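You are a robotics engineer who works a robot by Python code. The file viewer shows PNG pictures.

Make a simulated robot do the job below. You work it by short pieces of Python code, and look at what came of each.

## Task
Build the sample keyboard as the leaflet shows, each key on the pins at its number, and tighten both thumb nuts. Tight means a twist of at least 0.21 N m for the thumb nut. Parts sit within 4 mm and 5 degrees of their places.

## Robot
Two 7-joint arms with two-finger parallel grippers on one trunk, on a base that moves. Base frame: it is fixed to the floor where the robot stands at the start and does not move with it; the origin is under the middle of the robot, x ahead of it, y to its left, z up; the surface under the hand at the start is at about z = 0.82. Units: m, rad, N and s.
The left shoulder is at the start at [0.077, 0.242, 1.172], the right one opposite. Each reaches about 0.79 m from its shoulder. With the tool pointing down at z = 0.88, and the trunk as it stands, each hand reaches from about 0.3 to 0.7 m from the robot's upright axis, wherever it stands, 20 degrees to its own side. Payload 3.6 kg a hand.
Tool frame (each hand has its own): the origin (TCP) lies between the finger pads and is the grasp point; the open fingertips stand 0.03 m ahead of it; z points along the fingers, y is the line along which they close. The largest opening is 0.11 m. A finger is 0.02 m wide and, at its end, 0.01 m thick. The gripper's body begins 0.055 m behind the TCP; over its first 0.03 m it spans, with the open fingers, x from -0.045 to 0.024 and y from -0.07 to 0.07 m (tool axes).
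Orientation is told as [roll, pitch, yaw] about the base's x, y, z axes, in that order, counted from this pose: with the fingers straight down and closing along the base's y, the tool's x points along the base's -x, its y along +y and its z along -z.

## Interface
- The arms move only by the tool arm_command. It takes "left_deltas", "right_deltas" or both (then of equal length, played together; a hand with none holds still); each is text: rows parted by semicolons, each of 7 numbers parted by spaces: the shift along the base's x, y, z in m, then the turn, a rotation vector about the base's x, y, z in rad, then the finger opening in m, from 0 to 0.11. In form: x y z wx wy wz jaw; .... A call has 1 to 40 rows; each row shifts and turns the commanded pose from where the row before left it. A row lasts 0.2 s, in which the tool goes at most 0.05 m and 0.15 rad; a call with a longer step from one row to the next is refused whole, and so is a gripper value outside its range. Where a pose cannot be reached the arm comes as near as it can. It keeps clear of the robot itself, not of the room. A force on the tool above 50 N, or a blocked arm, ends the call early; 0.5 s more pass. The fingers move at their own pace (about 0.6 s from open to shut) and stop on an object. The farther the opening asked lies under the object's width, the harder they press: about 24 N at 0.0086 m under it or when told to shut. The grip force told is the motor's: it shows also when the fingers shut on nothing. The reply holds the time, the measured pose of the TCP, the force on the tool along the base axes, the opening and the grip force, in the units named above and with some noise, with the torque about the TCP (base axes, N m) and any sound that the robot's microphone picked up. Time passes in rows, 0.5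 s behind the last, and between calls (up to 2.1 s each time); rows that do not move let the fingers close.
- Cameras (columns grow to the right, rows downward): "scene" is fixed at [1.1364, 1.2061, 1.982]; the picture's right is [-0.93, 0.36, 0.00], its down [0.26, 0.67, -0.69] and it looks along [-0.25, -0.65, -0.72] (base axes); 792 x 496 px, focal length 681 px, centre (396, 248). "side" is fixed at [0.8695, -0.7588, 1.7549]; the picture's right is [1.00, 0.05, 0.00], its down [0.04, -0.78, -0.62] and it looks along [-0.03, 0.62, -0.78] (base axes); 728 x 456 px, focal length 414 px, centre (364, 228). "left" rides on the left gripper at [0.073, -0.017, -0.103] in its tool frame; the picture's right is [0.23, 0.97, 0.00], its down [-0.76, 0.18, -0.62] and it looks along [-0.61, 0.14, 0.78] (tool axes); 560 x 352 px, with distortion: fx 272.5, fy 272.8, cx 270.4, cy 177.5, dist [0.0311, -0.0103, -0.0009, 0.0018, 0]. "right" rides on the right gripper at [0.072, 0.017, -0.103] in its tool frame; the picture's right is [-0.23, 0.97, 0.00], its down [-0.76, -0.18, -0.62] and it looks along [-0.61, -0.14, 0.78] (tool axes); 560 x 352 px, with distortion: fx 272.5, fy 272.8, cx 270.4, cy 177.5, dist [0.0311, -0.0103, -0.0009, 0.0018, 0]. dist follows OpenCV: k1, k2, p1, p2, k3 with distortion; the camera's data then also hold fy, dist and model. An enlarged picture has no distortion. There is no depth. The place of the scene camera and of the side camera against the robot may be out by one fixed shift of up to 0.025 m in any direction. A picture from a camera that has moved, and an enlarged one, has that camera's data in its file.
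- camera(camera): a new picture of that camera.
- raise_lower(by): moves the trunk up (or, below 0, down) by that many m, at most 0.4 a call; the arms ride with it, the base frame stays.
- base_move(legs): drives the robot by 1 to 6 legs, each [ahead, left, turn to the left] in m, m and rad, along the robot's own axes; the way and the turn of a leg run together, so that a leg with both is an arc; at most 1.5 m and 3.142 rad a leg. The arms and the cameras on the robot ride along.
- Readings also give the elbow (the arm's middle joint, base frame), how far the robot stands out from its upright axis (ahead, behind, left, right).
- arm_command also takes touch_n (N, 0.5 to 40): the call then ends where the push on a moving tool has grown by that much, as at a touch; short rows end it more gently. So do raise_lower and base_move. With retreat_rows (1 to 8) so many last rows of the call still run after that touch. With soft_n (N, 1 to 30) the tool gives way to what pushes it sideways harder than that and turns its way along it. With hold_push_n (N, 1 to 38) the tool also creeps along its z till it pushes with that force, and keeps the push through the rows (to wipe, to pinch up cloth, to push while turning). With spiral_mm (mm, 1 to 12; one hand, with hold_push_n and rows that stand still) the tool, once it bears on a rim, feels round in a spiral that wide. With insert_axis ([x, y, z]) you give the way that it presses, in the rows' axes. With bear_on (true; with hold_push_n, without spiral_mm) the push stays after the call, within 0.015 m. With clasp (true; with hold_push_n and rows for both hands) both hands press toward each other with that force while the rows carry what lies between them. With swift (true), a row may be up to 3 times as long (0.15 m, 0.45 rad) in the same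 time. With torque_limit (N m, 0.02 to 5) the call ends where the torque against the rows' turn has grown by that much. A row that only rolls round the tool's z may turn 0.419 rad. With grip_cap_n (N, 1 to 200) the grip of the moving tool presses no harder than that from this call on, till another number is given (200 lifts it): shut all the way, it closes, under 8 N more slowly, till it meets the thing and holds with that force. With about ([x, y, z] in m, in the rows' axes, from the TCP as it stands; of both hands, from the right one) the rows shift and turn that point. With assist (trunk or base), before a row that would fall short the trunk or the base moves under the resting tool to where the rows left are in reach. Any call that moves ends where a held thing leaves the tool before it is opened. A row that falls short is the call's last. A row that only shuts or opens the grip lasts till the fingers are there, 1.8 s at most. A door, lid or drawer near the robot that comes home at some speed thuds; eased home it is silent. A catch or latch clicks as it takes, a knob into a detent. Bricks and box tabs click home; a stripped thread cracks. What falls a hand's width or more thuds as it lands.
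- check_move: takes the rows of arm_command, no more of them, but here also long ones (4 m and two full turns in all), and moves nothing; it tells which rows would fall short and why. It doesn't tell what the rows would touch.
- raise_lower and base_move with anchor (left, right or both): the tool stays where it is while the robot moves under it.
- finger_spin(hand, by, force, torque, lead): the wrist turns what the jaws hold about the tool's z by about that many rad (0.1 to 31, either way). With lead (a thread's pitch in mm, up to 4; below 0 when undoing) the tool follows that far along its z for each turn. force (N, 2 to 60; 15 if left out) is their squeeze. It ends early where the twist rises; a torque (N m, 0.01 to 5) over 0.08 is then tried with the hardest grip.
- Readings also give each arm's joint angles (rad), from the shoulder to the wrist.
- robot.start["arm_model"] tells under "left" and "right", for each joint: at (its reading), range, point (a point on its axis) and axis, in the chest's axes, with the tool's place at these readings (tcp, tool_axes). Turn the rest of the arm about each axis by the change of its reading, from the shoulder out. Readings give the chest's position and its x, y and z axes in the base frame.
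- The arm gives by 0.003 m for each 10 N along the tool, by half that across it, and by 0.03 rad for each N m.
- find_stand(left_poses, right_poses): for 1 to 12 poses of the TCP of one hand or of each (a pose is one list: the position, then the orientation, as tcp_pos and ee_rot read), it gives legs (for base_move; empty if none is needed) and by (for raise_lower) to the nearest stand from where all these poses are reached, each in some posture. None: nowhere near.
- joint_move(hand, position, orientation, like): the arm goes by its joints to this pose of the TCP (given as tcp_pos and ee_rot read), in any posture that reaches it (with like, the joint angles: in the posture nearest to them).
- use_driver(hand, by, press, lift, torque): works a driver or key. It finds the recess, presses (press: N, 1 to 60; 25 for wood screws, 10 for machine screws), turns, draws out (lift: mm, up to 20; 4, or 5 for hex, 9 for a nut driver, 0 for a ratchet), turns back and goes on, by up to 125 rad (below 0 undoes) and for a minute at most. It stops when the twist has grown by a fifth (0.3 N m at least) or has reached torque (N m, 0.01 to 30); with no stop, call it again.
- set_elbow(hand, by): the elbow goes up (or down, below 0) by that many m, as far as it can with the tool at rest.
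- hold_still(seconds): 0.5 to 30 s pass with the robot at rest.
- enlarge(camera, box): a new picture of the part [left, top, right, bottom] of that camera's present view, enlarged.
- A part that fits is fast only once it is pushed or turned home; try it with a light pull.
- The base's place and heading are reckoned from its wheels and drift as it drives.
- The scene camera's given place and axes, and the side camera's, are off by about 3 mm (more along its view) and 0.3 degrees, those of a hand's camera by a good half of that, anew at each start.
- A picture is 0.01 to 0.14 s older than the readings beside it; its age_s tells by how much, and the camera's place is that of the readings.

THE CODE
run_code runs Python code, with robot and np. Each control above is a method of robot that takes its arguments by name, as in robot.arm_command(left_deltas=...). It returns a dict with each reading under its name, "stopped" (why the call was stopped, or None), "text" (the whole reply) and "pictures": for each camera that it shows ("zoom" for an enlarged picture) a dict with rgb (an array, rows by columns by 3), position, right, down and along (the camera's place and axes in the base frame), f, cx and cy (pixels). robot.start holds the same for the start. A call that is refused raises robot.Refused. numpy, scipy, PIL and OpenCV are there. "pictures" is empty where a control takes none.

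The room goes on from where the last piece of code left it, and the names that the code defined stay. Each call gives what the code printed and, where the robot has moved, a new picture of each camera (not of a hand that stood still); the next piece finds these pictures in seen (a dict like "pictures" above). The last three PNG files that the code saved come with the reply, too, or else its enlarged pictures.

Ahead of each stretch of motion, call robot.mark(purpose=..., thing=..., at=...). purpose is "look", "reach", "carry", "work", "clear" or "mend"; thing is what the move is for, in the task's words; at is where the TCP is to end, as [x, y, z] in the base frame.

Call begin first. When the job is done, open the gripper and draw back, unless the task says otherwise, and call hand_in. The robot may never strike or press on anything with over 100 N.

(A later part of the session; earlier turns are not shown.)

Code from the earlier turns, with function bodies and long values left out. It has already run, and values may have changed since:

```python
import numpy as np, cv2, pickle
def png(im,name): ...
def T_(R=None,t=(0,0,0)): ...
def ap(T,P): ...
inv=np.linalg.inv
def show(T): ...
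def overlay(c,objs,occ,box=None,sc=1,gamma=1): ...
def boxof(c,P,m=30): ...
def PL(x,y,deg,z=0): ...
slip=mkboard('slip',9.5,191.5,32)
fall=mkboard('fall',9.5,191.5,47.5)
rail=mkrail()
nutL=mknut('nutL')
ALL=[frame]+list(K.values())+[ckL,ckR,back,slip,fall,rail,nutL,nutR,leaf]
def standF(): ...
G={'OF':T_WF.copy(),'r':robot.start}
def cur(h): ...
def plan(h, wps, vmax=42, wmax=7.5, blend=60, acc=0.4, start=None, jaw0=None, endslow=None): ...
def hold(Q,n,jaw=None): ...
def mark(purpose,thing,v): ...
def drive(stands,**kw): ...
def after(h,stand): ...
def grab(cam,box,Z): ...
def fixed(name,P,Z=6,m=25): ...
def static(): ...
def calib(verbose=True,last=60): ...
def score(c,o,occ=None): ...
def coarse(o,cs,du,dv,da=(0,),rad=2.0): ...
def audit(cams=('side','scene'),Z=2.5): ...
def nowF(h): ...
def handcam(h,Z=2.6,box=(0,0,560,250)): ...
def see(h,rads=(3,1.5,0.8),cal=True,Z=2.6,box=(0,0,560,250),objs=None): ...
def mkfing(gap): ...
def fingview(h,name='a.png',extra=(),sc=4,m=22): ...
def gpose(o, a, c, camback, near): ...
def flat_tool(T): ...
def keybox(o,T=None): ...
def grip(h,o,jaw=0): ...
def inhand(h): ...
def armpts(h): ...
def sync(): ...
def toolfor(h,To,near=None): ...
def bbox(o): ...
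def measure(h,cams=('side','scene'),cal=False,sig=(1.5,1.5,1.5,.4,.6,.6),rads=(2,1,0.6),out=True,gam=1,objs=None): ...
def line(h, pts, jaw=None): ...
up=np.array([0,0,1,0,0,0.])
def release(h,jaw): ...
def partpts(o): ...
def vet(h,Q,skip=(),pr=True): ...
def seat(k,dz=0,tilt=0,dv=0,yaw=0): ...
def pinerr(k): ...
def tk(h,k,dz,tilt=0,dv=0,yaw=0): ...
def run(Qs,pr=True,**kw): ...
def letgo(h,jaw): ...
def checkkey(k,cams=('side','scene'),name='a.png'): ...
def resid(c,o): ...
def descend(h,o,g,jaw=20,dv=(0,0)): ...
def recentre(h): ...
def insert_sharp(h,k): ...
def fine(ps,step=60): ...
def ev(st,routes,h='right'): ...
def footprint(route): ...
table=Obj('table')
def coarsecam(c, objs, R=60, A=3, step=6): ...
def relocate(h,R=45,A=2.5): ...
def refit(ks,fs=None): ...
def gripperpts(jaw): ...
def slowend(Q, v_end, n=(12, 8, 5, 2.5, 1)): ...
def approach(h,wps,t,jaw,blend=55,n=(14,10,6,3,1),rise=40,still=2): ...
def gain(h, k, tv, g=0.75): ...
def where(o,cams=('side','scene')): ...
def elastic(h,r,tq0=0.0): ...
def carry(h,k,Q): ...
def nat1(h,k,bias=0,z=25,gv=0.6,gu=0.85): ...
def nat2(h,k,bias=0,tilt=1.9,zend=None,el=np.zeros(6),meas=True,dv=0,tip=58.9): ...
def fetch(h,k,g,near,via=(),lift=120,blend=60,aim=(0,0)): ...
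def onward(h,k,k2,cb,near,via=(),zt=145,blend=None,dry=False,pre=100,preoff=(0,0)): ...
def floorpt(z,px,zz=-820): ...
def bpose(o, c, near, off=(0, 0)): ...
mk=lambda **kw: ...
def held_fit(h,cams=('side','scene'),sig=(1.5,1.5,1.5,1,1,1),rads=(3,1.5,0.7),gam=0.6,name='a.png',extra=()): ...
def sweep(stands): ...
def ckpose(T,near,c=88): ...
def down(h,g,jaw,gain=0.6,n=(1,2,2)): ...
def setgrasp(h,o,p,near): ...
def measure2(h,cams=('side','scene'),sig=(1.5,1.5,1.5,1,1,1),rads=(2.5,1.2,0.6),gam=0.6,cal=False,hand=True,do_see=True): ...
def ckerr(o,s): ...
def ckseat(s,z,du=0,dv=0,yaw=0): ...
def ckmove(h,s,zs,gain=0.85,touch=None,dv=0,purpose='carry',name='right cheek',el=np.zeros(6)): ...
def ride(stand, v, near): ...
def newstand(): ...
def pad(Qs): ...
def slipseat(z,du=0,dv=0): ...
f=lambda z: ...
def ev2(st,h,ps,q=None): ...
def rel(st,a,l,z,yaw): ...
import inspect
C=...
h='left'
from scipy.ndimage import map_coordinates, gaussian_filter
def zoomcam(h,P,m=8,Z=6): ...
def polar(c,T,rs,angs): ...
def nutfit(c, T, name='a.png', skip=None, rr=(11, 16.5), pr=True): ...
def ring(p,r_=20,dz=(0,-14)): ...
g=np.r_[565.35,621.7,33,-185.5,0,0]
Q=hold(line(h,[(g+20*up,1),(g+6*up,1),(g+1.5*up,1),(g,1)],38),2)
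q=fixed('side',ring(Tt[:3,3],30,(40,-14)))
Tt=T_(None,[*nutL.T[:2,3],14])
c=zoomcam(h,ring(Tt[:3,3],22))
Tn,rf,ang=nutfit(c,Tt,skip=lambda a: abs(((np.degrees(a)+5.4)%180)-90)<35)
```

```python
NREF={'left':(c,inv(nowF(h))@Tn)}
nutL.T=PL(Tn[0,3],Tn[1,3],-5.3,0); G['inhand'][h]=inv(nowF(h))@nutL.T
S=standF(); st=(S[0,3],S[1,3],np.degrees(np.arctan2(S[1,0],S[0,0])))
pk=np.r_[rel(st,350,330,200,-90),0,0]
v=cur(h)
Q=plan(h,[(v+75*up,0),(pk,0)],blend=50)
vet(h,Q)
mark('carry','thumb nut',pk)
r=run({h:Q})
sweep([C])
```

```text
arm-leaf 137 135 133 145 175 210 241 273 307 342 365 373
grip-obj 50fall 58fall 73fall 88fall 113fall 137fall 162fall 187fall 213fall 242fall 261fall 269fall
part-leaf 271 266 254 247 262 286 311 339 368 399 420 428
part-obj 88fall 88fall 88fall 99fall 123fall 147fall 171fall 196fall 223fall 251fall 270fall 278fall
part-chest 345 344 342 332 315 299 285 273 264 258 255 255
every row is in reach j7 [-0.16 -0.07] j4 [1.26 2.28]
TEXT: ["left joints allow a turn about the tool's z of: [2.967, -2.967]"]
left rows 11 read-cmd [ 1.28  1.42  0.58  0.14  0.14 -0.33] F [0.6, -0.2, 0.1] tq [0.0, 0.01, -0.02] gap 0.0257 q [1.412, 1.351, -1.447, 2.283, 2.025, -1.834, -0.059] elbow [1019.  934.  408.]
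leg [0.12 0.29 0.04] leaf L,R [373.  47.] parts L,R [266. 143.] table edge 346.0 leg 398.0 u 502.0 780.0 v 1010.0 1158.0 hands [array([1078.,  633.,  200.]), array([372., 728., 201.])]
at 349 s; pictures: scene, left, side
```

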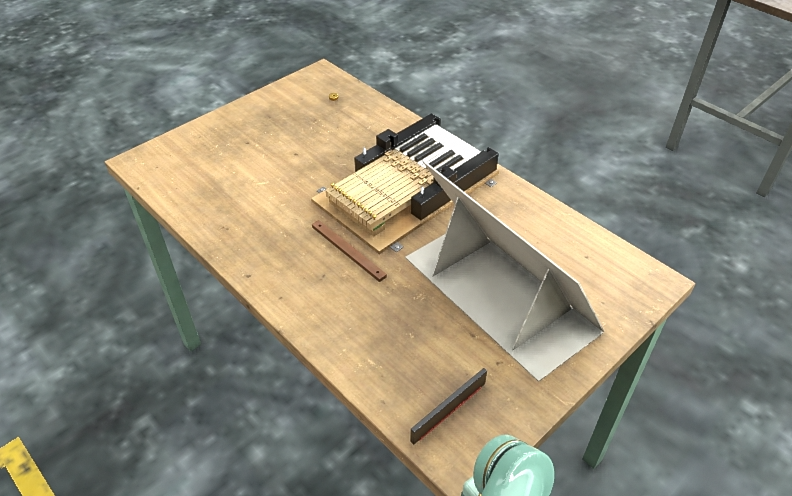

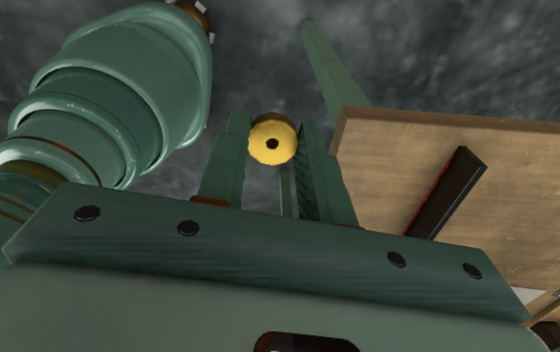

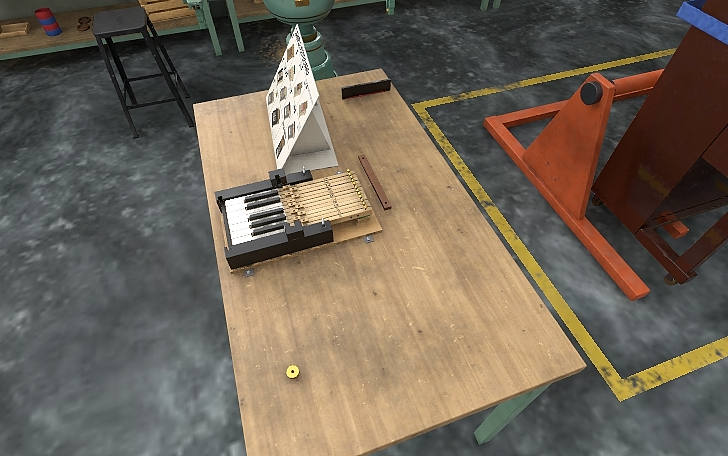

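```python
C=(865,968,-120)
sweep([C])
```

```text
leg [ 0.06  0.41 -0.39] leaf L,R [373. 209.] parts L,R [241. 294.] table edge 333.0 leg 391.0 u 502.0 865.0 v 968.0 1158.0 hands [array([976., 500., 200.]), array([376., 885., 201.])]
at 349 s; pictures: none, as the robot has not moved
```

```python
gF=bpose(fall,55,-181)
mark('reach','fallboard',gF)
r=drive([C]); print(r['stopped'])
newstand()
c=handcam('left',1.5,(0,0,560,330))
png(overlay(c,[fall,table]+static(),ALL,gamma=0.7),'a.png')
c2=handcam('right',1.5,(0,0,560,330))
png(overlay(c2,[fall,table]+static(),ALL,gamma=0.7),'b.png')
```

```text
left TCP [ 974.8   497.62  198.58 -210.6    -0.02   -0.31] F [0.5, -0.9, -0.6] tq [-0.04, -0.02, -0.02] gap 0.0257 23.9 q [1.41, 1.351, -1.447, 2.285, 2.023, -1.834, -0.059] elbow [1256.  558.  407.]
right TCP [ 377.35  888.54  200.31 -209.92    0.2     0.65] F [0.2, 0.1, 0.4] tq [0.02, 0.01, 0.0] gap 0.0302 0.1 q [1.379, 1.587, -1.45, 2.314, -2.229, 1.745, -1.382] elbow [ 352. 1172.  427.]
legs [[0.0636, 0.4076, -0.3928]] stand xyz [ 867.15  962.96 -819.15] rpy [  -0.05    0.07 -120.47] chest [0.9358, 1.0966, 1.2519] [-0.2021, -0.9747, -0.0956]
None
at 352 s; pictures: scene, right, left, side, a.png, b.png
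```

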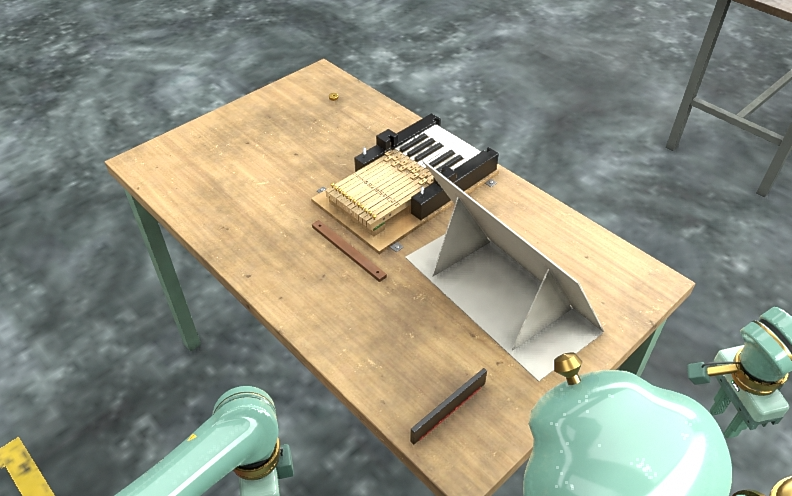

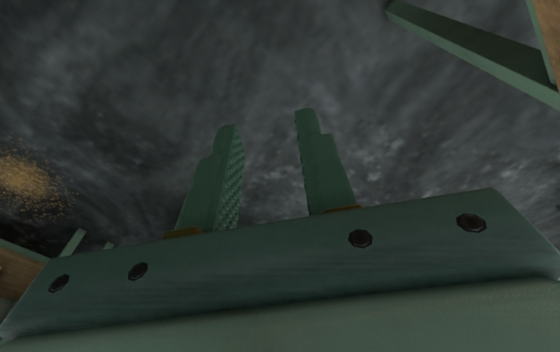

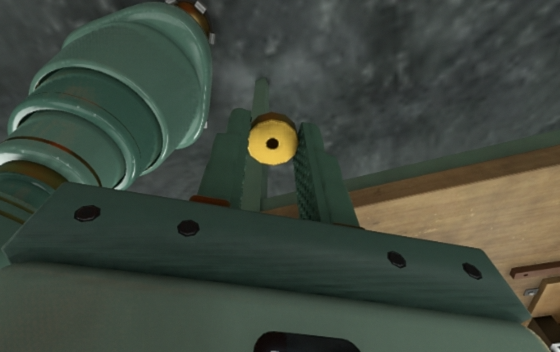

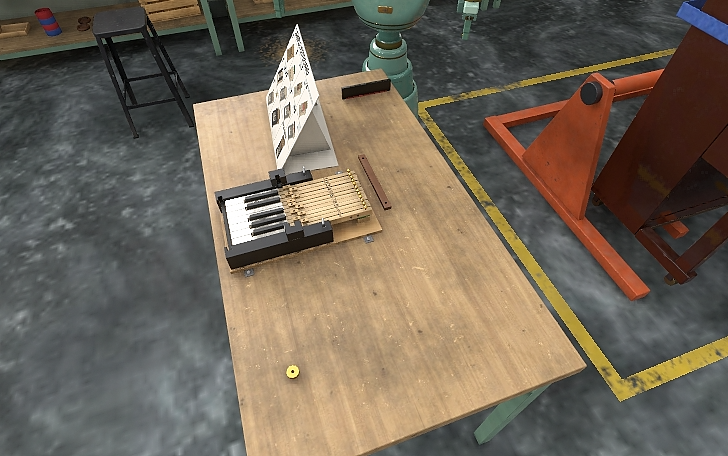

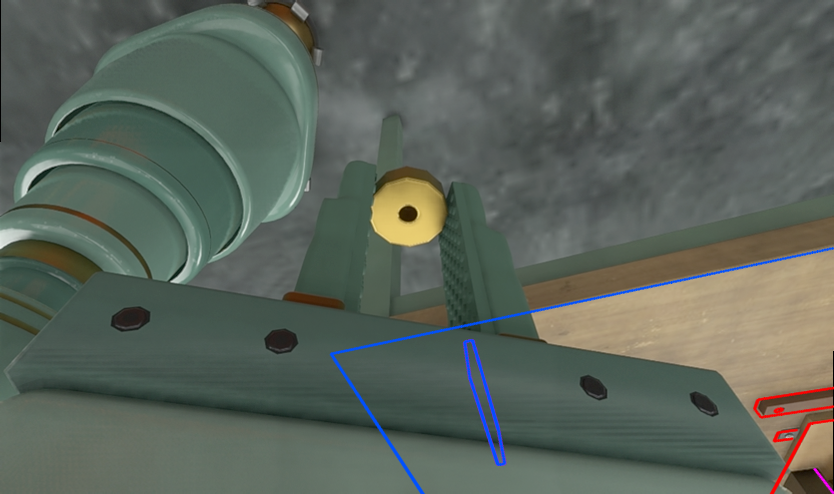

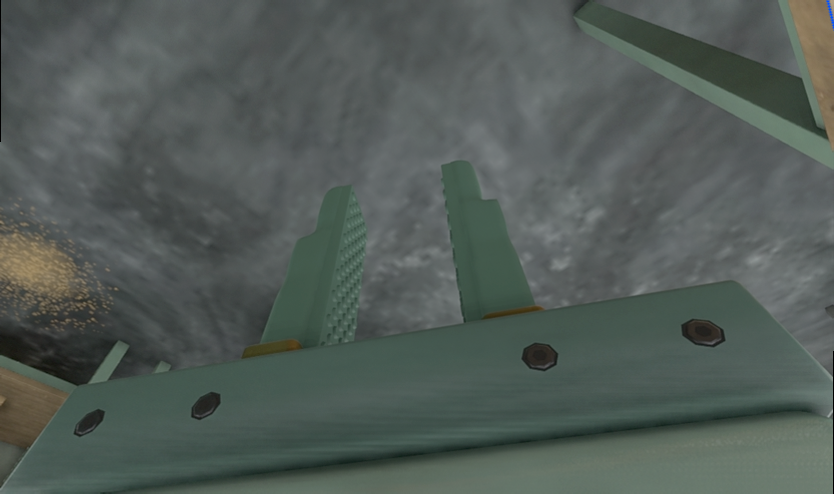

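```python
h='right'
hov=gF+45*up
Q=plan(h,[(np.r_[590,640,170,-185,0,0],30),(hov+25*up,30),(hov,30)],blend=[110,25],endslow=0.6)
Q=hold(Q,2)
vet(h,Q)
```

```text
arm-leaf 212 204 184 156 132 115 107 111 123 140 133 121 110 105 104 104 104
grip-obj 298gus 291gus 274gus 249gus 230gus 211gus 190gus 177gus 168fall 139fall 110fall 80fall 59fall 38fall 25fall 25fall 25fall
every row is in reach j7 [-1.38 -1.54] j4 [1.11 2.33]
at 352 s; pictures: scene, side
```

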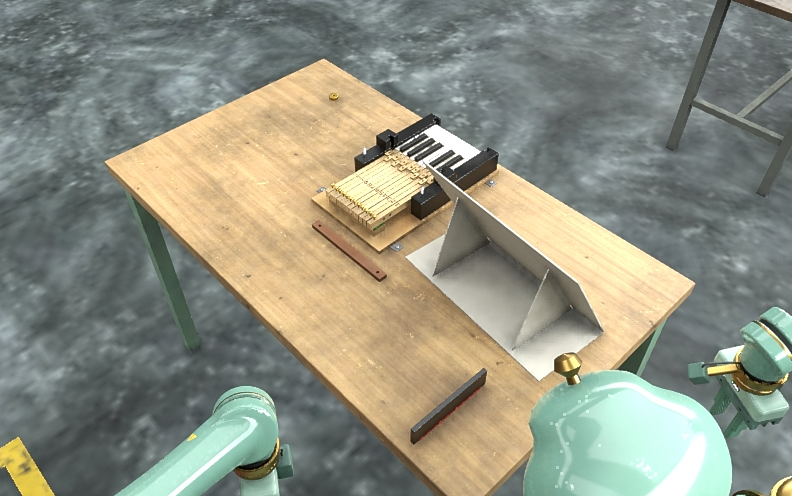

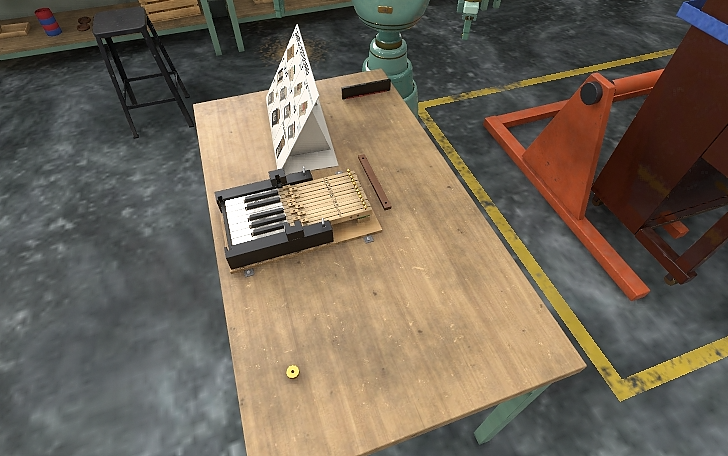

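```python
r=run({h:Q})
c=handcam(h)
png(overlay(c,[fall,table]+static(),ALL,gamma=0.7),'a.png')
print(cur(h))
```

```text
TEXT: ["right joints allow a turn about the tool's z of: [4.712, -1.571]"]
right rows 16 read-cmd [ 0.48 -0.7   0.37  0.18 -0.16 -0.15] F [0.32, -0.28, -0.42] tq [0.0, 0.03, 0.03] gap 0.0302 q [1.372, 0.082, -1.578, 1.115, -2.337, 1.695, -1.548] elbow [481. 777. 340.]
[ 598.3427  515.9987   99.9829 -180.8311   -0.1611   -0.1455]
at 356 s; pictures: scene, right, side, a.png
```

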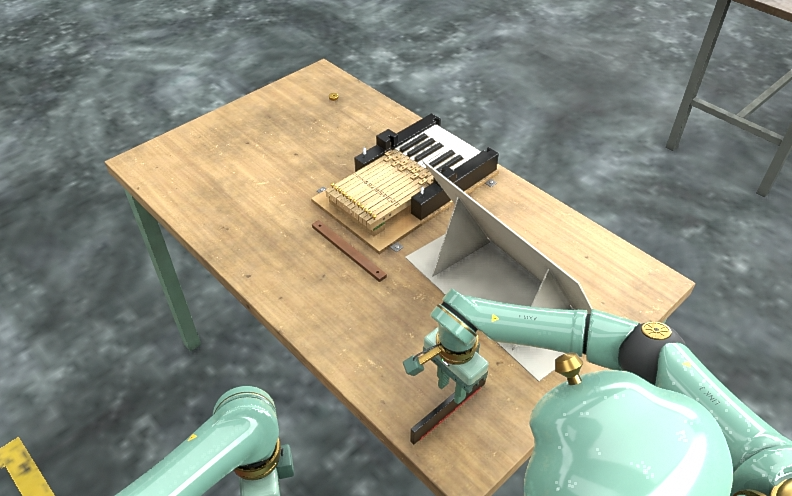

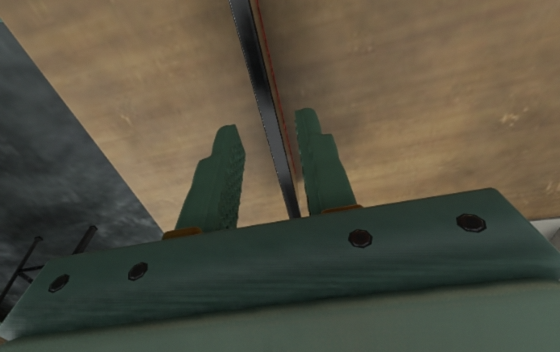

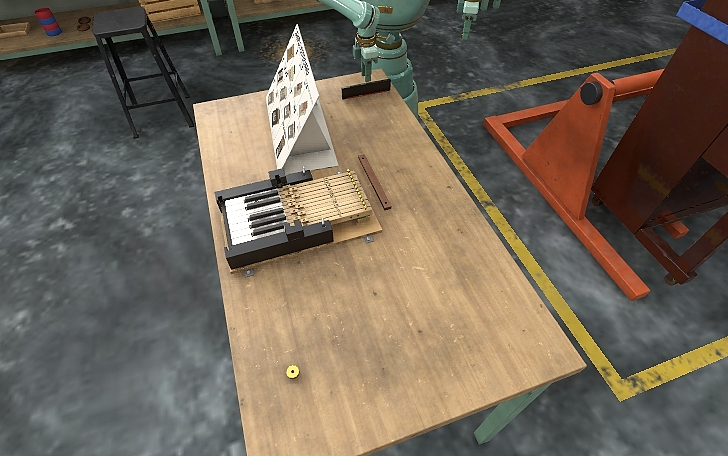

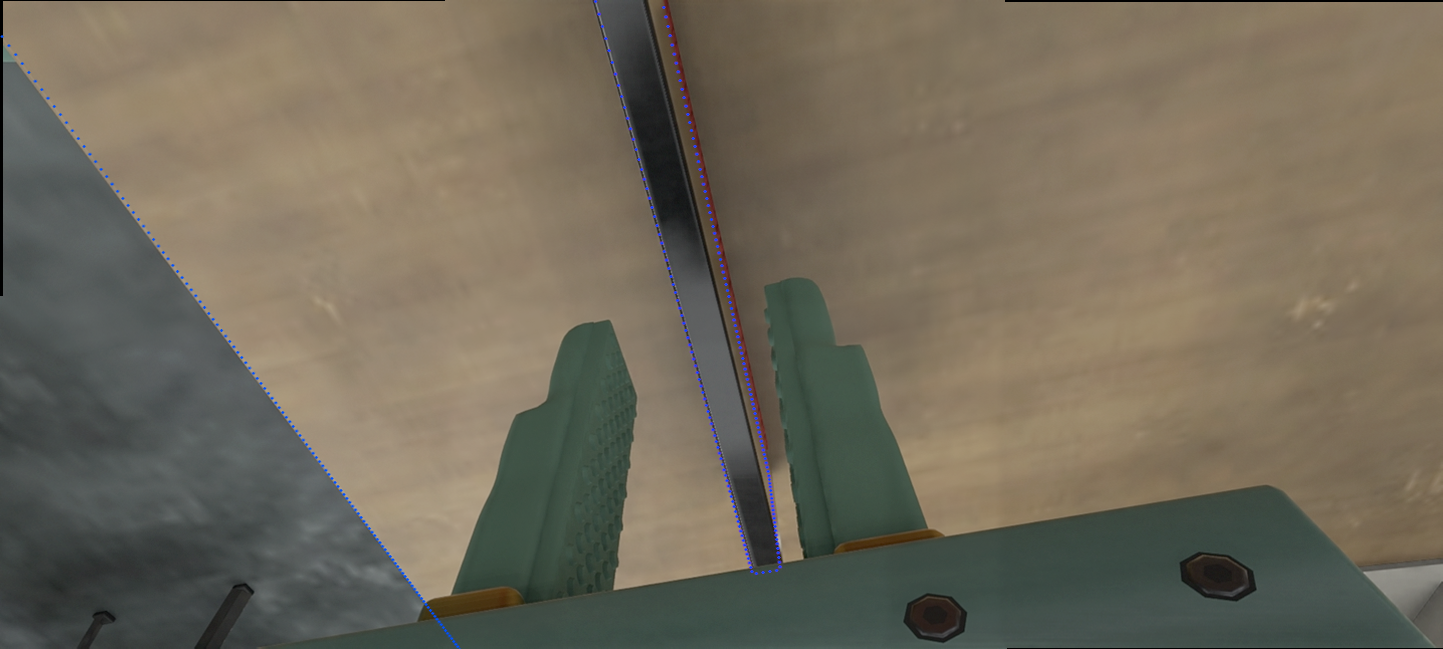

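```python
fingview(h,'c.png',extra=[fall],sc=2,m=40)
```

```text
at 356 s; pictures: c.png
```

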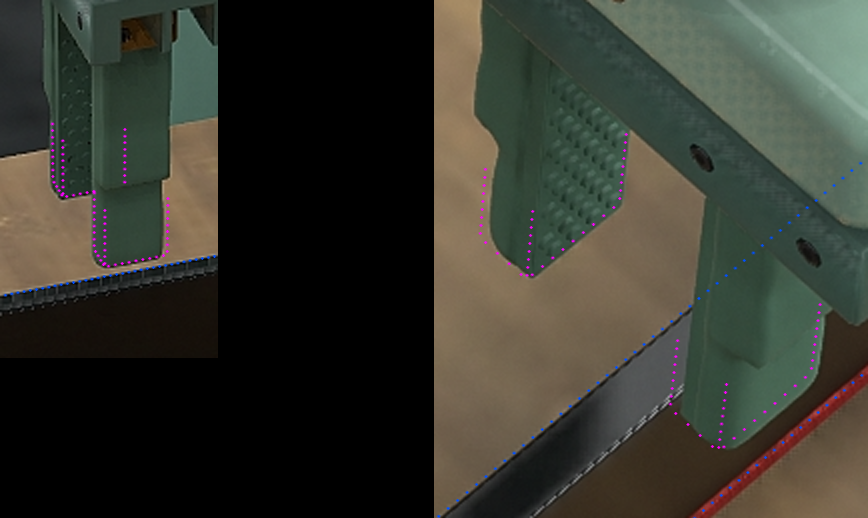

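```python
g=gF.copy(); g[0]+=1.0
r=run({h:hold(line(h,[(g+18*up,1),(g+4*up,1),(g,1)],24),1)})
r=grip(h,fall,0)
c=handcam(h)
png(overlay(c,[fall,table]+static(),ALL,gamma=0.7),'b.png')
fs=held_fit(h,sig=(2,2,1,0.5,0.5,1))
print(show(G['inhand'][h]))
```

```text
TEXT: ["right joints allow a turn about the tool's z of: [4.712, -1.571]"]
right rows 4 read-cmd [0.62 1.83 0.27 0.18 0.25 0.2 ] F [0.3, -0.5, -0.4] tq [-0.01, 0.0, -0.02] gap 0.0239 q [1.299, 0.042, -1.599, 1.011, -2.347, 1.609, -1.557] elbow [495. 778. 316.]
TEXT: ["right joints allow a turn about the tool's z of: [4.712, -1.571]"]
gap 0.0091 23.5 F [0.6, 0.4, 1.0]
[('side', 'fall', '212/212', 0.25), ('scene', 'fall', '135/166', 0.13)] sd [0.08 0.14 0.12 0.2  0.28 0.12]
fall by hand xyz [598.4  516.01  -0.02] rpy [  0.05   0.01 -91.02] | fitted xyz [598.33 516.34   0.06] rpy [  0.01  -0.74 -91.08]
xyz [-0.82 -0.07 54.92] rpy [-179.78    1.     90.24]
at 358 s; pictures: scene, right, side, b.png, a.png
```

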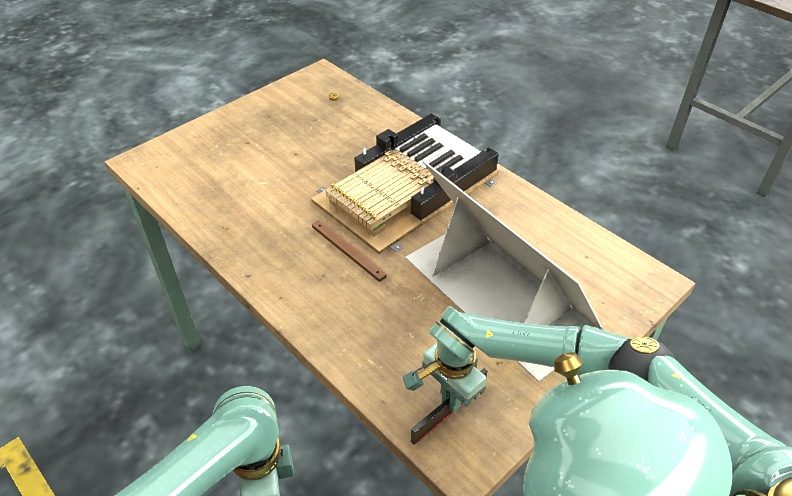

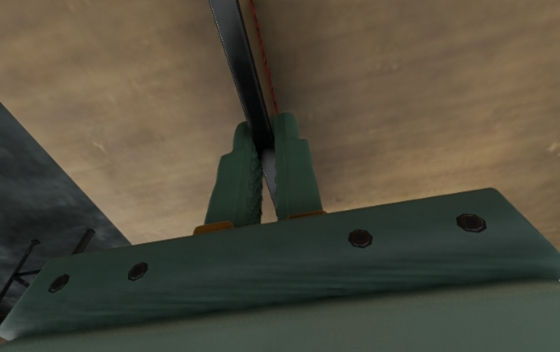

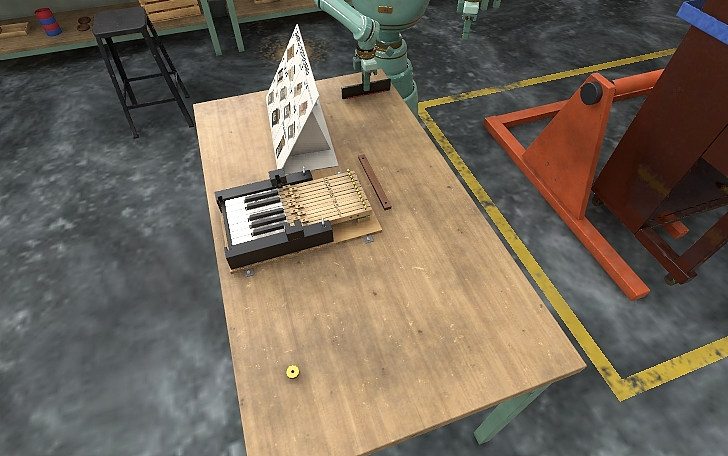

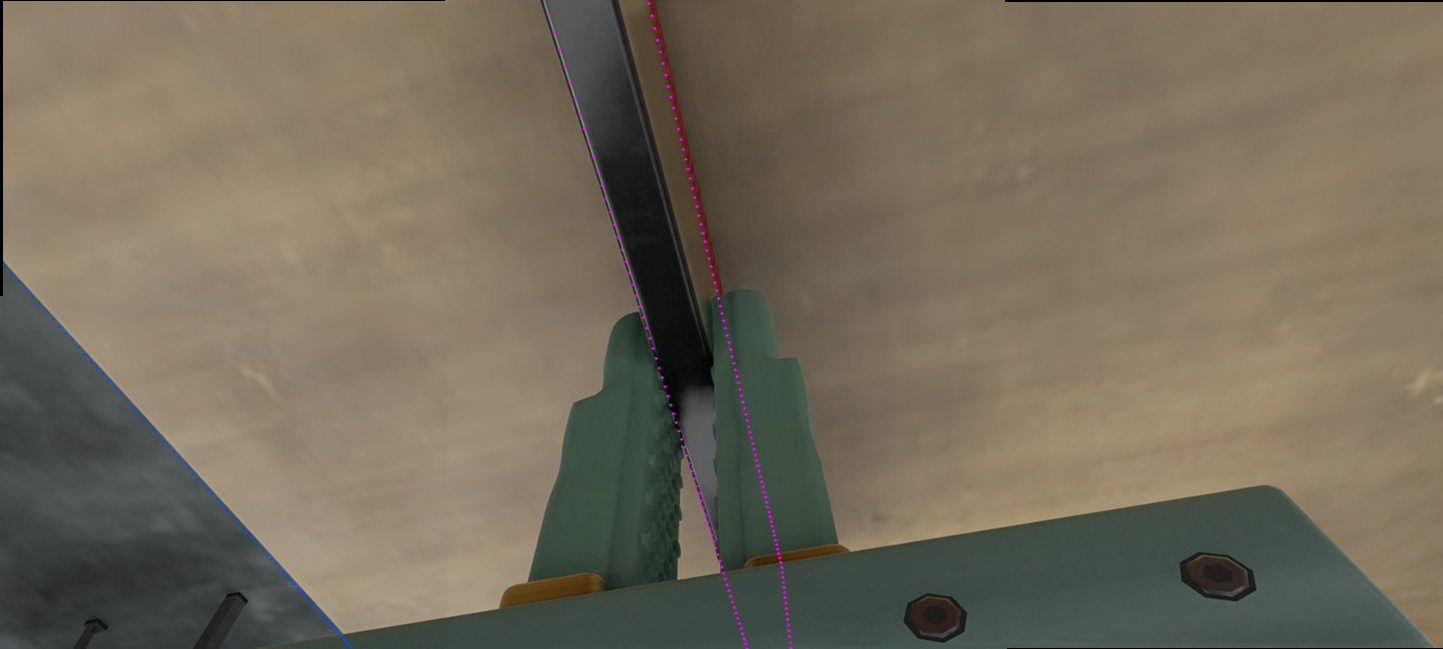

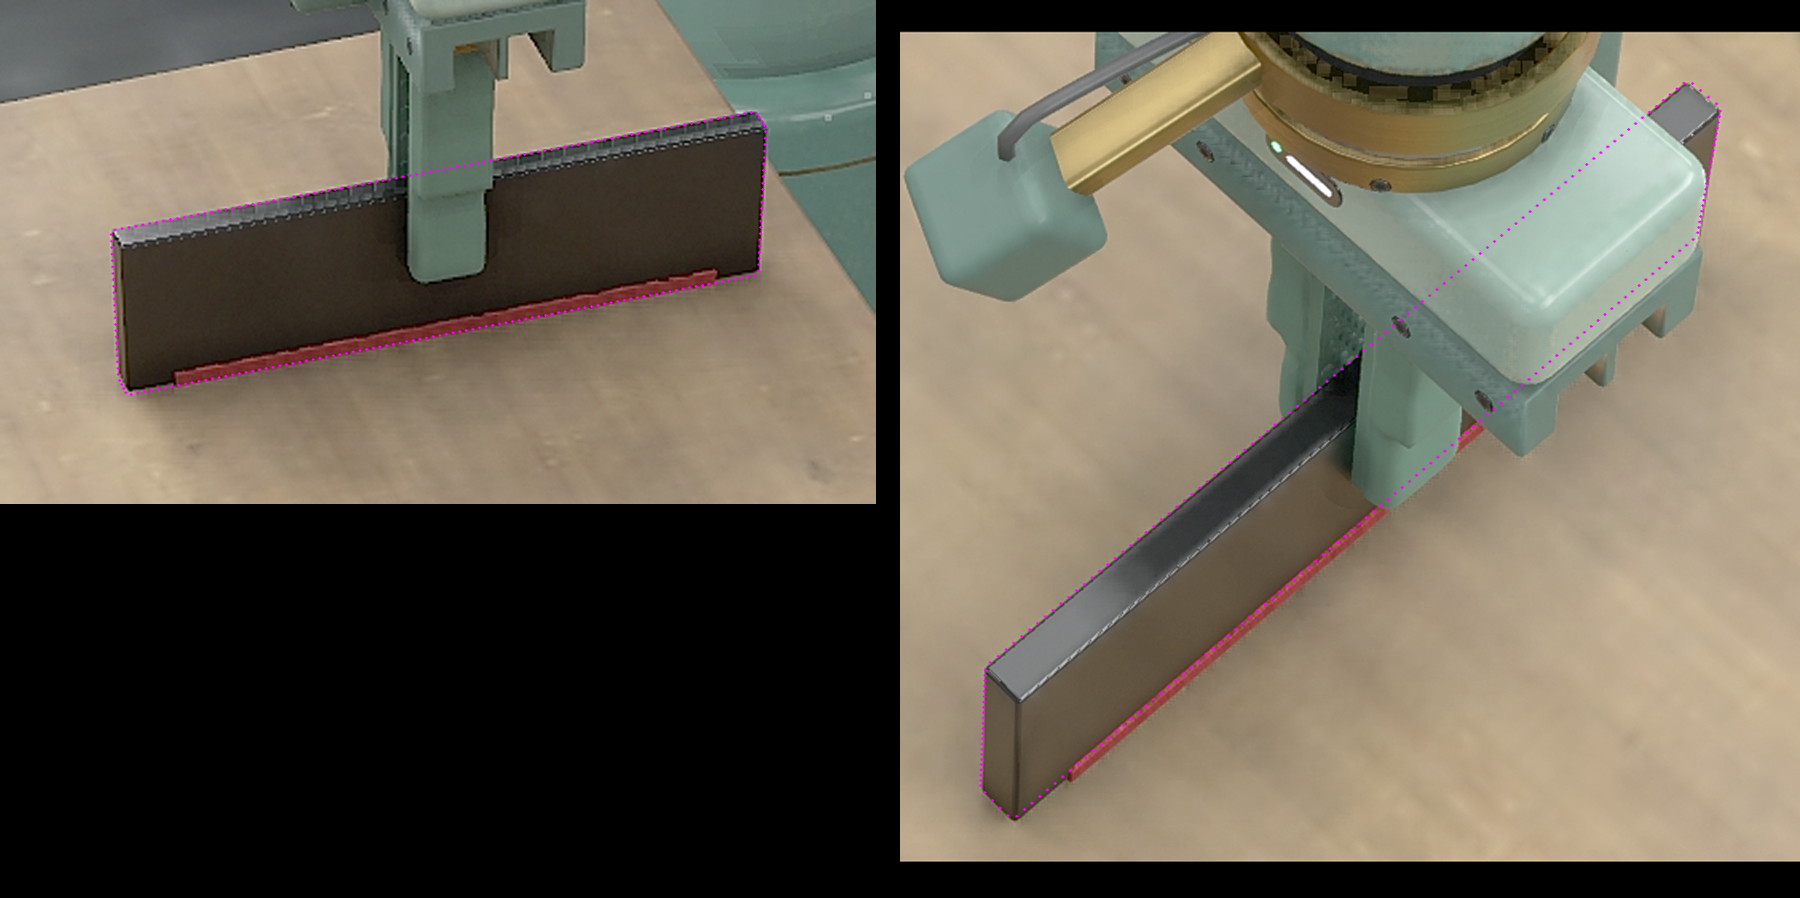

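```python
fall.T=PL(598.33,516.05,-91.05,0); G['inhand'][h]=inv(nowF(h))@fall.T
c=handcam(h,5,(200,0,330,130))
xs=np.arange(-9,9,0.05); out=[]
for y in (20,30,40,50,60,-20,-30,-40,-50,-60):
    P=ap(fall.T,np.c_[xs,0*xs+y,0*xs+47]); q=c.proj(P)
    if q[:,1].min()<0 or q[:,1].max()>c.img.shape[0]: continue
    I=map_coordinates(c.img.astype(float).mean(2),[q[:,1],q[:,0]],order=1); g_=gaussian_filter(I,2,order=1)
    print(y,'fall',xs[g_.argmin()].round(2),'rise',xs[g_.argmax()].round(2))
png(overlay(c,[fall],ALL,gamma=0.6),'a.png')
print(fall.boxes, slip.boxes)
S=standF(); st=(S[0,3],S[1,3],np.degrees(np.arctan2(S[1,0],S[0,0])))
pk=np.r_[rel(st,330,-370,200,-90),0,0]; v=cur(h)
Q=plan(h,[(v+60*up,0),(np.r_[590,680,185,-190,0,0],0),(pk,0)],blend=[45,110])
vet(h,Q)
```

```text
20 fall -4.0 rise -4.3
30 fall -4.1 rise -4.35
40 fall -4.15 rise -4.45
50 fall -4.2 rise -4.5
60 fall -4.3 rise -4.55
[(array([ -4.4, -95.7,   0. ]), array([ 4.4, 95.7, 47. ]))] [(array([ -4.4, -95.7,   0. ]), array([ 4.4, 95.7, 31.6]))]
arm-leaf 105 104 103 107 117 131 147 141 129 120 118 126 143 166 184 191
grip-obj 165gus 168gus 173gus 179gus 178gus 178gus 181gus 184gus 189gus 196gus 209gus 225gus 237gus 256gus 270gus 276gus
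part-leaf 217 212 200 181 168 158 155 158 168 183 202 218 229 236 238 240
part-obj 86gus 87gus 92gus 105gus 113gus 124gus 142gus 164gus 188gus 210gus 225gus 237gus 245gus 253gus 261gus 264gus
part-chest 299 298 294 274 245 216 190 173 163 162 169 179 192 209 220 225
every row is in reach j7 [-1.56 -1.34] j4 [1.   2.31]
at 358 s; pictures: scene, side, a.png
```

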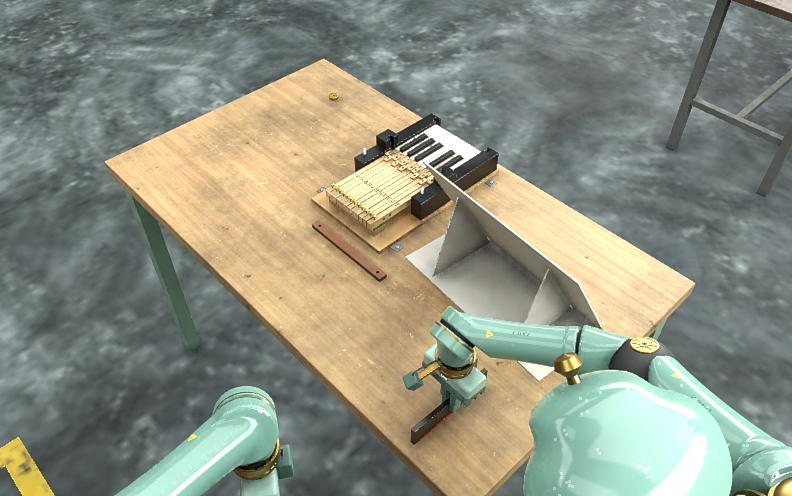

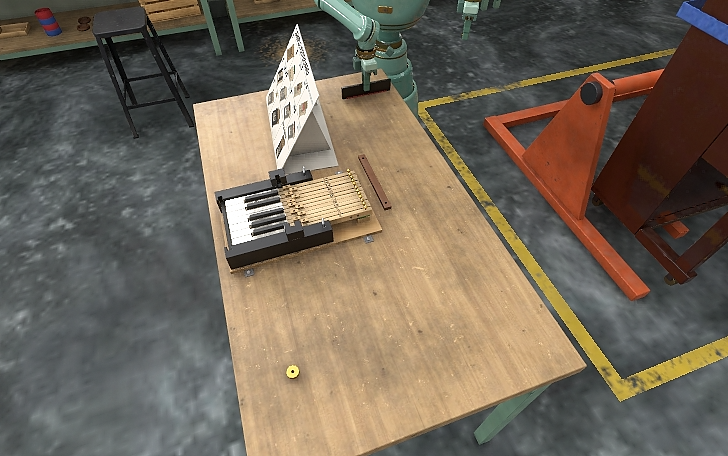

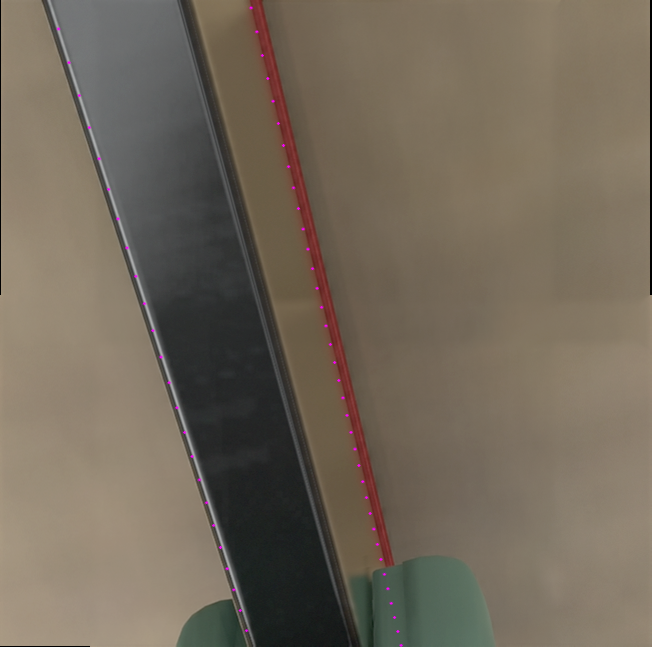

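```python
for y in (30,45,60):
    P=ap(fall.T,np.c_[xs,0*xs+y,0*xs+47]); q=c.proj(P); im=c.img.astype(float)
    RB=map_coordinates(im[...,0]-im[...,2],[q[:,1],q[:,0]],order=1); g_=gaussian_filter(RB,2,order=1)
    print(y,xs[xs<0][g_[xs<0].argmin()].round(2),xs[(xs>0)&(xs<7)][g_[(xs>0)&(xs<7)].argmax()].round(2))
mark('carry','fallboard',pk)
r=run({h:Q})
for S1 in [(-300,330,-5),(-250,200,5),(-230,110,10),(-230,110,20)]:
    sR=np.r_[rel(S1,330,-370,200,-90)]
    ev2(S1,'right',[sR,np.r_[182,0,190,-90],np.r_[182,0,115,-90]])
```

```text
30 -4.65 4.95
45 -4.8 4.9
60 -4.9 4.75
TEXT: ["right joints allow a turn about the tool's z of: [4.363, -1.571]"]
right rows 15 read-cmd [-0.2   1.11 -0.59 -0.08 -0.02 -0.14] F [0.0, 0.8, -0.8] tq [0.0, 0.01, 0.0] gap 0.0091 q [1.372, 1.511, -1.429, 2.281, -2.227, 1.763, -1.34] elbow [ 340. 1154.  426.]
right (-300, 330, -5) leaf [330. 287. 245. 203. 160. 147. 134.] min 134 j4 1.53-2.27 j7 -1.51 -1.34 every row is in reach
right (-250, 200, 5) leaf [310. 259. 209. 160. 147. 134.] min 134 j4 1.97-2.27 j7 -1.34 -0.95 every row is in reach
right (-230, 110, 10) leaf [334. 287. 242. 199. 160. 147. 134.] min 134 j4 2.06-2.28 j7 -1.34 -0.67 every row is in reach
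right (-230, 110, 20) leaf [258. 222. 189. 160. 147. 134.] min 134 j4 2.22-2.31 j7 -1.34 -0.57 every row is in reach
at 361 s; pictures: scene, right, side
```

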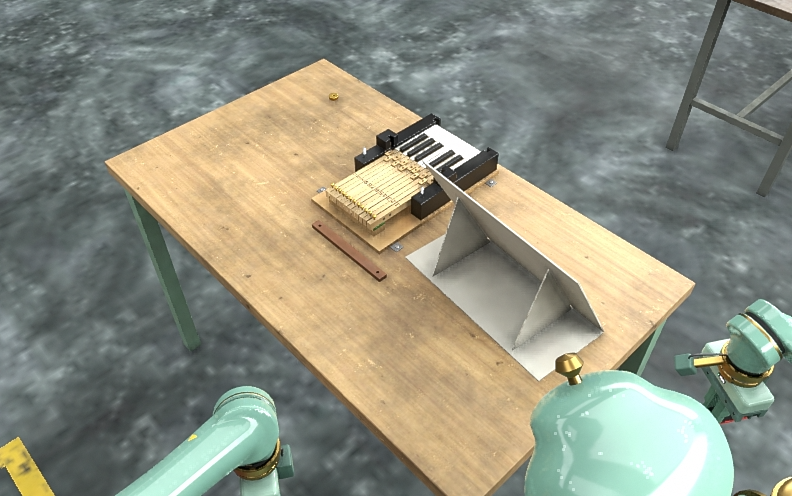

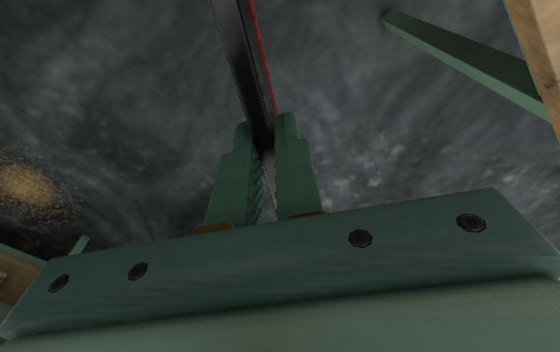

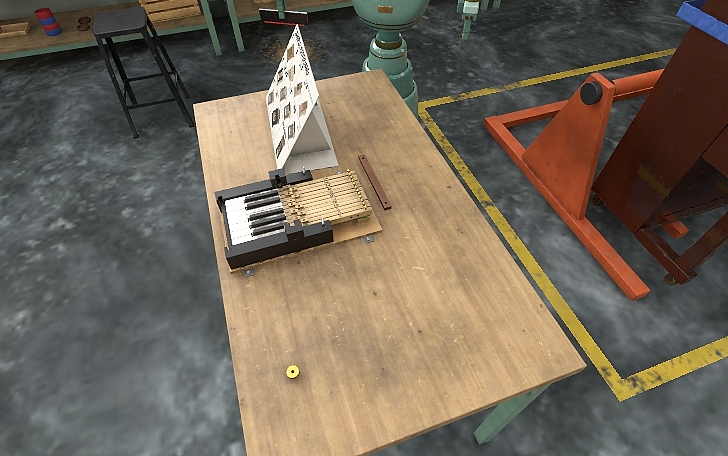

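```python
print(len(fall.edges), fall.edges[0])
print(rail.boxes, show(rail.T), len(rail.edges))
gR=bpose(rail,33,-90); print(gR)
for S1 in [(-215,110,22),(-205,100,25),(-215,110,28),(-200,140,20),(-200,170,18),(-200,200,15),(-200,230,10)]:
    sR=np.r_[rel(S1,330,-370,200,-90)]
    ev2(S1,'right',[sR,np.r_[182,0,190,-90],np.r_[182,0,115,-90],np.r_[182,0,175,-90],np.r_[330,-15,170,-90],np.r_[465,50,110,-90],gR[:4],np.r_[465,50,110,-90],np.r_[350,-10,160,-90],np.r_[260,0,160,-90],np.r_[260,0,99,-90]])
```

```text
12 [array([ -4.4, -95.7,   0. ]), array([  4.4, -95.7,   0. ]), array([-0., -1., -0.]), array([-0., -0., -1.]), array([0., 1., 1.]), -1, 'sil', 1]
[(array([ -10.8, -120. ,    0. ]), array([ 10.8, 120. ,  12. ]))] xyz [465.12  67.94   0.  ] rpy [ 0.    0.   -0.02] 32
[465.1209  67.937   33.     -90.0246   0.       0.    ]
right (-215, 110, 22) leaf [236. 160. 134. 154. 105.  80. 116. 110. 116.  82.  91.  97.] min 80 j4 0.39-2.38 j7 -1.49 -0.50 every row is in reach
right (-205, 100, 25) leaf [218. 160. 134. 154. 105.  80. 116. 118. 116.  82.  91.  97.] min 80 j4 0.72-2.45 j7 -1.34 -0.42 every row is in reach
right (-215, 110, 28) leaf [185. 160. 134. 154. 105.  80. 116. 118. 116.  82.  91.  97.] min 80 j4 0.78-2.47 j7 -1.34 -0.42 every row is in reach
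right (-200, 140, 20) leaf [219. 160. 134. 154. 105.  80. 116. 116. 116.  82.  91.  97.] min 80 j4 0.66-2.44 j7 -1.39 -0.53 every row is in reach
right (-200, 170, 18) leaf [208. 160. 134. 154. 105.  80. 116. 113. 116.  82.  91.  97.] min 80 j4 0.64-2.43 j7 -1.45 -0.60 every row is in reach
right (-200, 200, 15) leaf [207. 160. 134. 154. 105.  80. 116. 106. 116.  82.  91.  97.] min 80 j4 0.53-2.40 j7 -1.55 -0.70 every row is in reach
right (-200, 230, 10) leaf [220. 160. 134. 154. 105.  80. 116.  76. 116.  82.  91.  97.] min 76 j4 0.47-2.33 j7 -1.68 -0.81 right hand would fall short: row 15 (row 15: the arm is stretched; short by 0.019 m and 0.0 rad; another posture of the arm reaches the last pose; wit
at 361 s; pictures: scene, side
```

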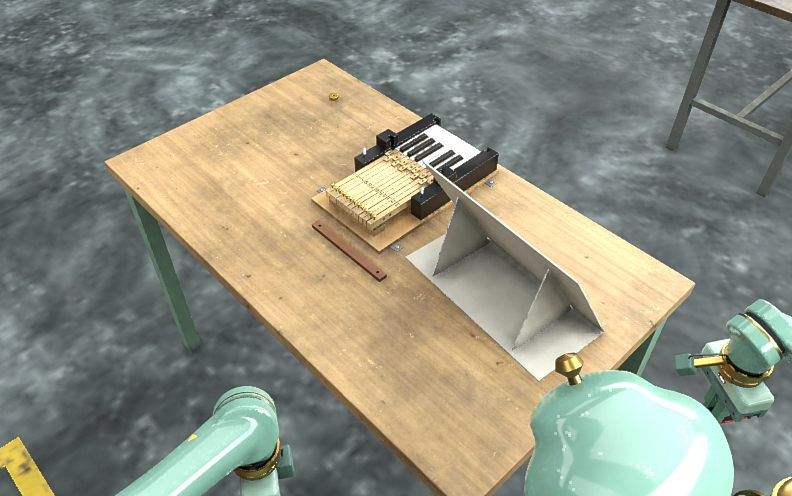

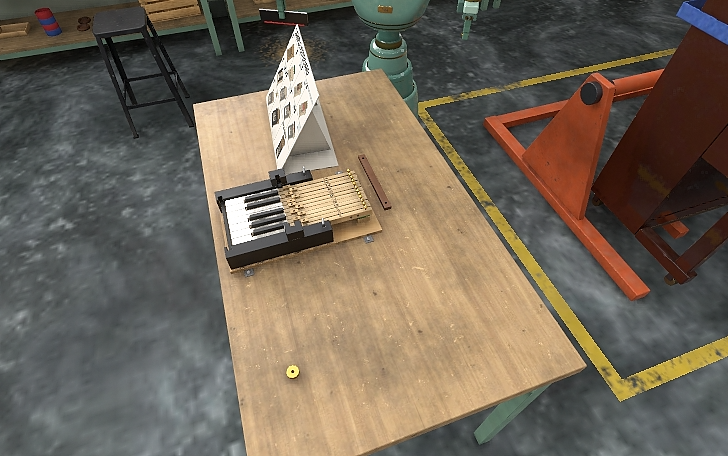

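```python
def setthick(o,t):
    t0=o.boxes[0][1][0]; o.boxes=[(a*[t/t0,1,1],b*[t/t0,1,1]) for a,b in o.boxes]
    for e in o.edges:
        e[0]=e[0]*[t/t0,1,1]; e[1]=e[1]*[t/t0,1,1]
setthick(fall,4.85); setthick(slip,4.85)
S1=(-310,230,5)
route=[(500,1135,-100),(-70,1110,-60),(-440,620,-12),S1]
sweep(route)
```

```text
leg [-0.03 -0.41  0.36] leaf L,R [342. 191.] parts L,R [381. 264.] table edge 329.0 leg 387.0 u 500.0 867.0 v 963.0 1135.0 hands [array([763., 736., 200.]), array([ 78., 874., 200.])]
leg [-0.08 -0.58  0.7 ] leaf L,R [285. 274.] parts L,R [356. 286.] table edge 443.0 leg 493.0 u -70.0 500.0 v 1110.0 1174.0 hands [array([387., 973., 200.]), array([-227.,  638.,  200.])]
leg [-0.01 -0.63  0.84] leaf L,R [297. 394.] parts L,R [370. 211.] table edge 364.0 leg 428.0 u -440.0 -70.0 v 620.0 1110.0 hands [array([-34., 867., 200.]), array([-195.,  187.,  199.])]
leg [ 0.15 -0.38  0.3 ] leaf L,R [249. 283.] parts L,R [236.  78.] table edge 282.0 leg 451.0 u -440.0 -310.0 v 230.0 620.0 hands [array([  6., 585., 200.]), array([  50., -112.,  199.])]
at 361 s; pictures: none, as the robot has not moved
```

```python
mark('carry','fallboard',np.r_[50,-112,199,-85,0,0])
r=drive(route); print(r['stopped'])
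newstand()
c=handcam(h,1.5,(0,0,560,330))
png(overlay(c,[fall,table]+static(),ALL,gamma=0.7),'a.png')
print(cur('right'))
```

```text
left TCP [ -4.13 565.32 199.99 -83.     0.37   0.04] F [-0.1, 1.0, -0.6] tq [-0.02, 0.03, -0.03] gap 0.0257 24.2 q [1.408, 1.351, -1.449, 2.283, 2.019, -1.831, -0.061] elbow [-220.  751.  412.]
right TCP [  62.81 -131.18  199.36  -83.05    0.24   -0.06] F [-0.5, 0.5, -1.2] tq [-0.02, 0.0, -0.03] gap 0.0091 24.0 q [1.372, 1.511, -1.429, 2.281, -2.227, 1.763, -1.342] elbow [-137. -337.  421.]
legs [[-0.0344, -0.4058, 0.3573], [-0.0759, -0.5773, 0.6981], [-0.0117, -0.6322, 0.8378], [0.1541, -0.3827, 0.2967]] stand xyz [-306.29  201.27 -820.15] rpy [ 0.09 -0.    6.9 ] chest [0.1094, 0.0485, 1.2533] [0.8961, 0.4337, -0.0948]
None
[  64.5296 -129.603   199.6042  -83.0461    0.2414   -0.0645]
at 374 s; pictures: scene, right, left, side, a.png
```

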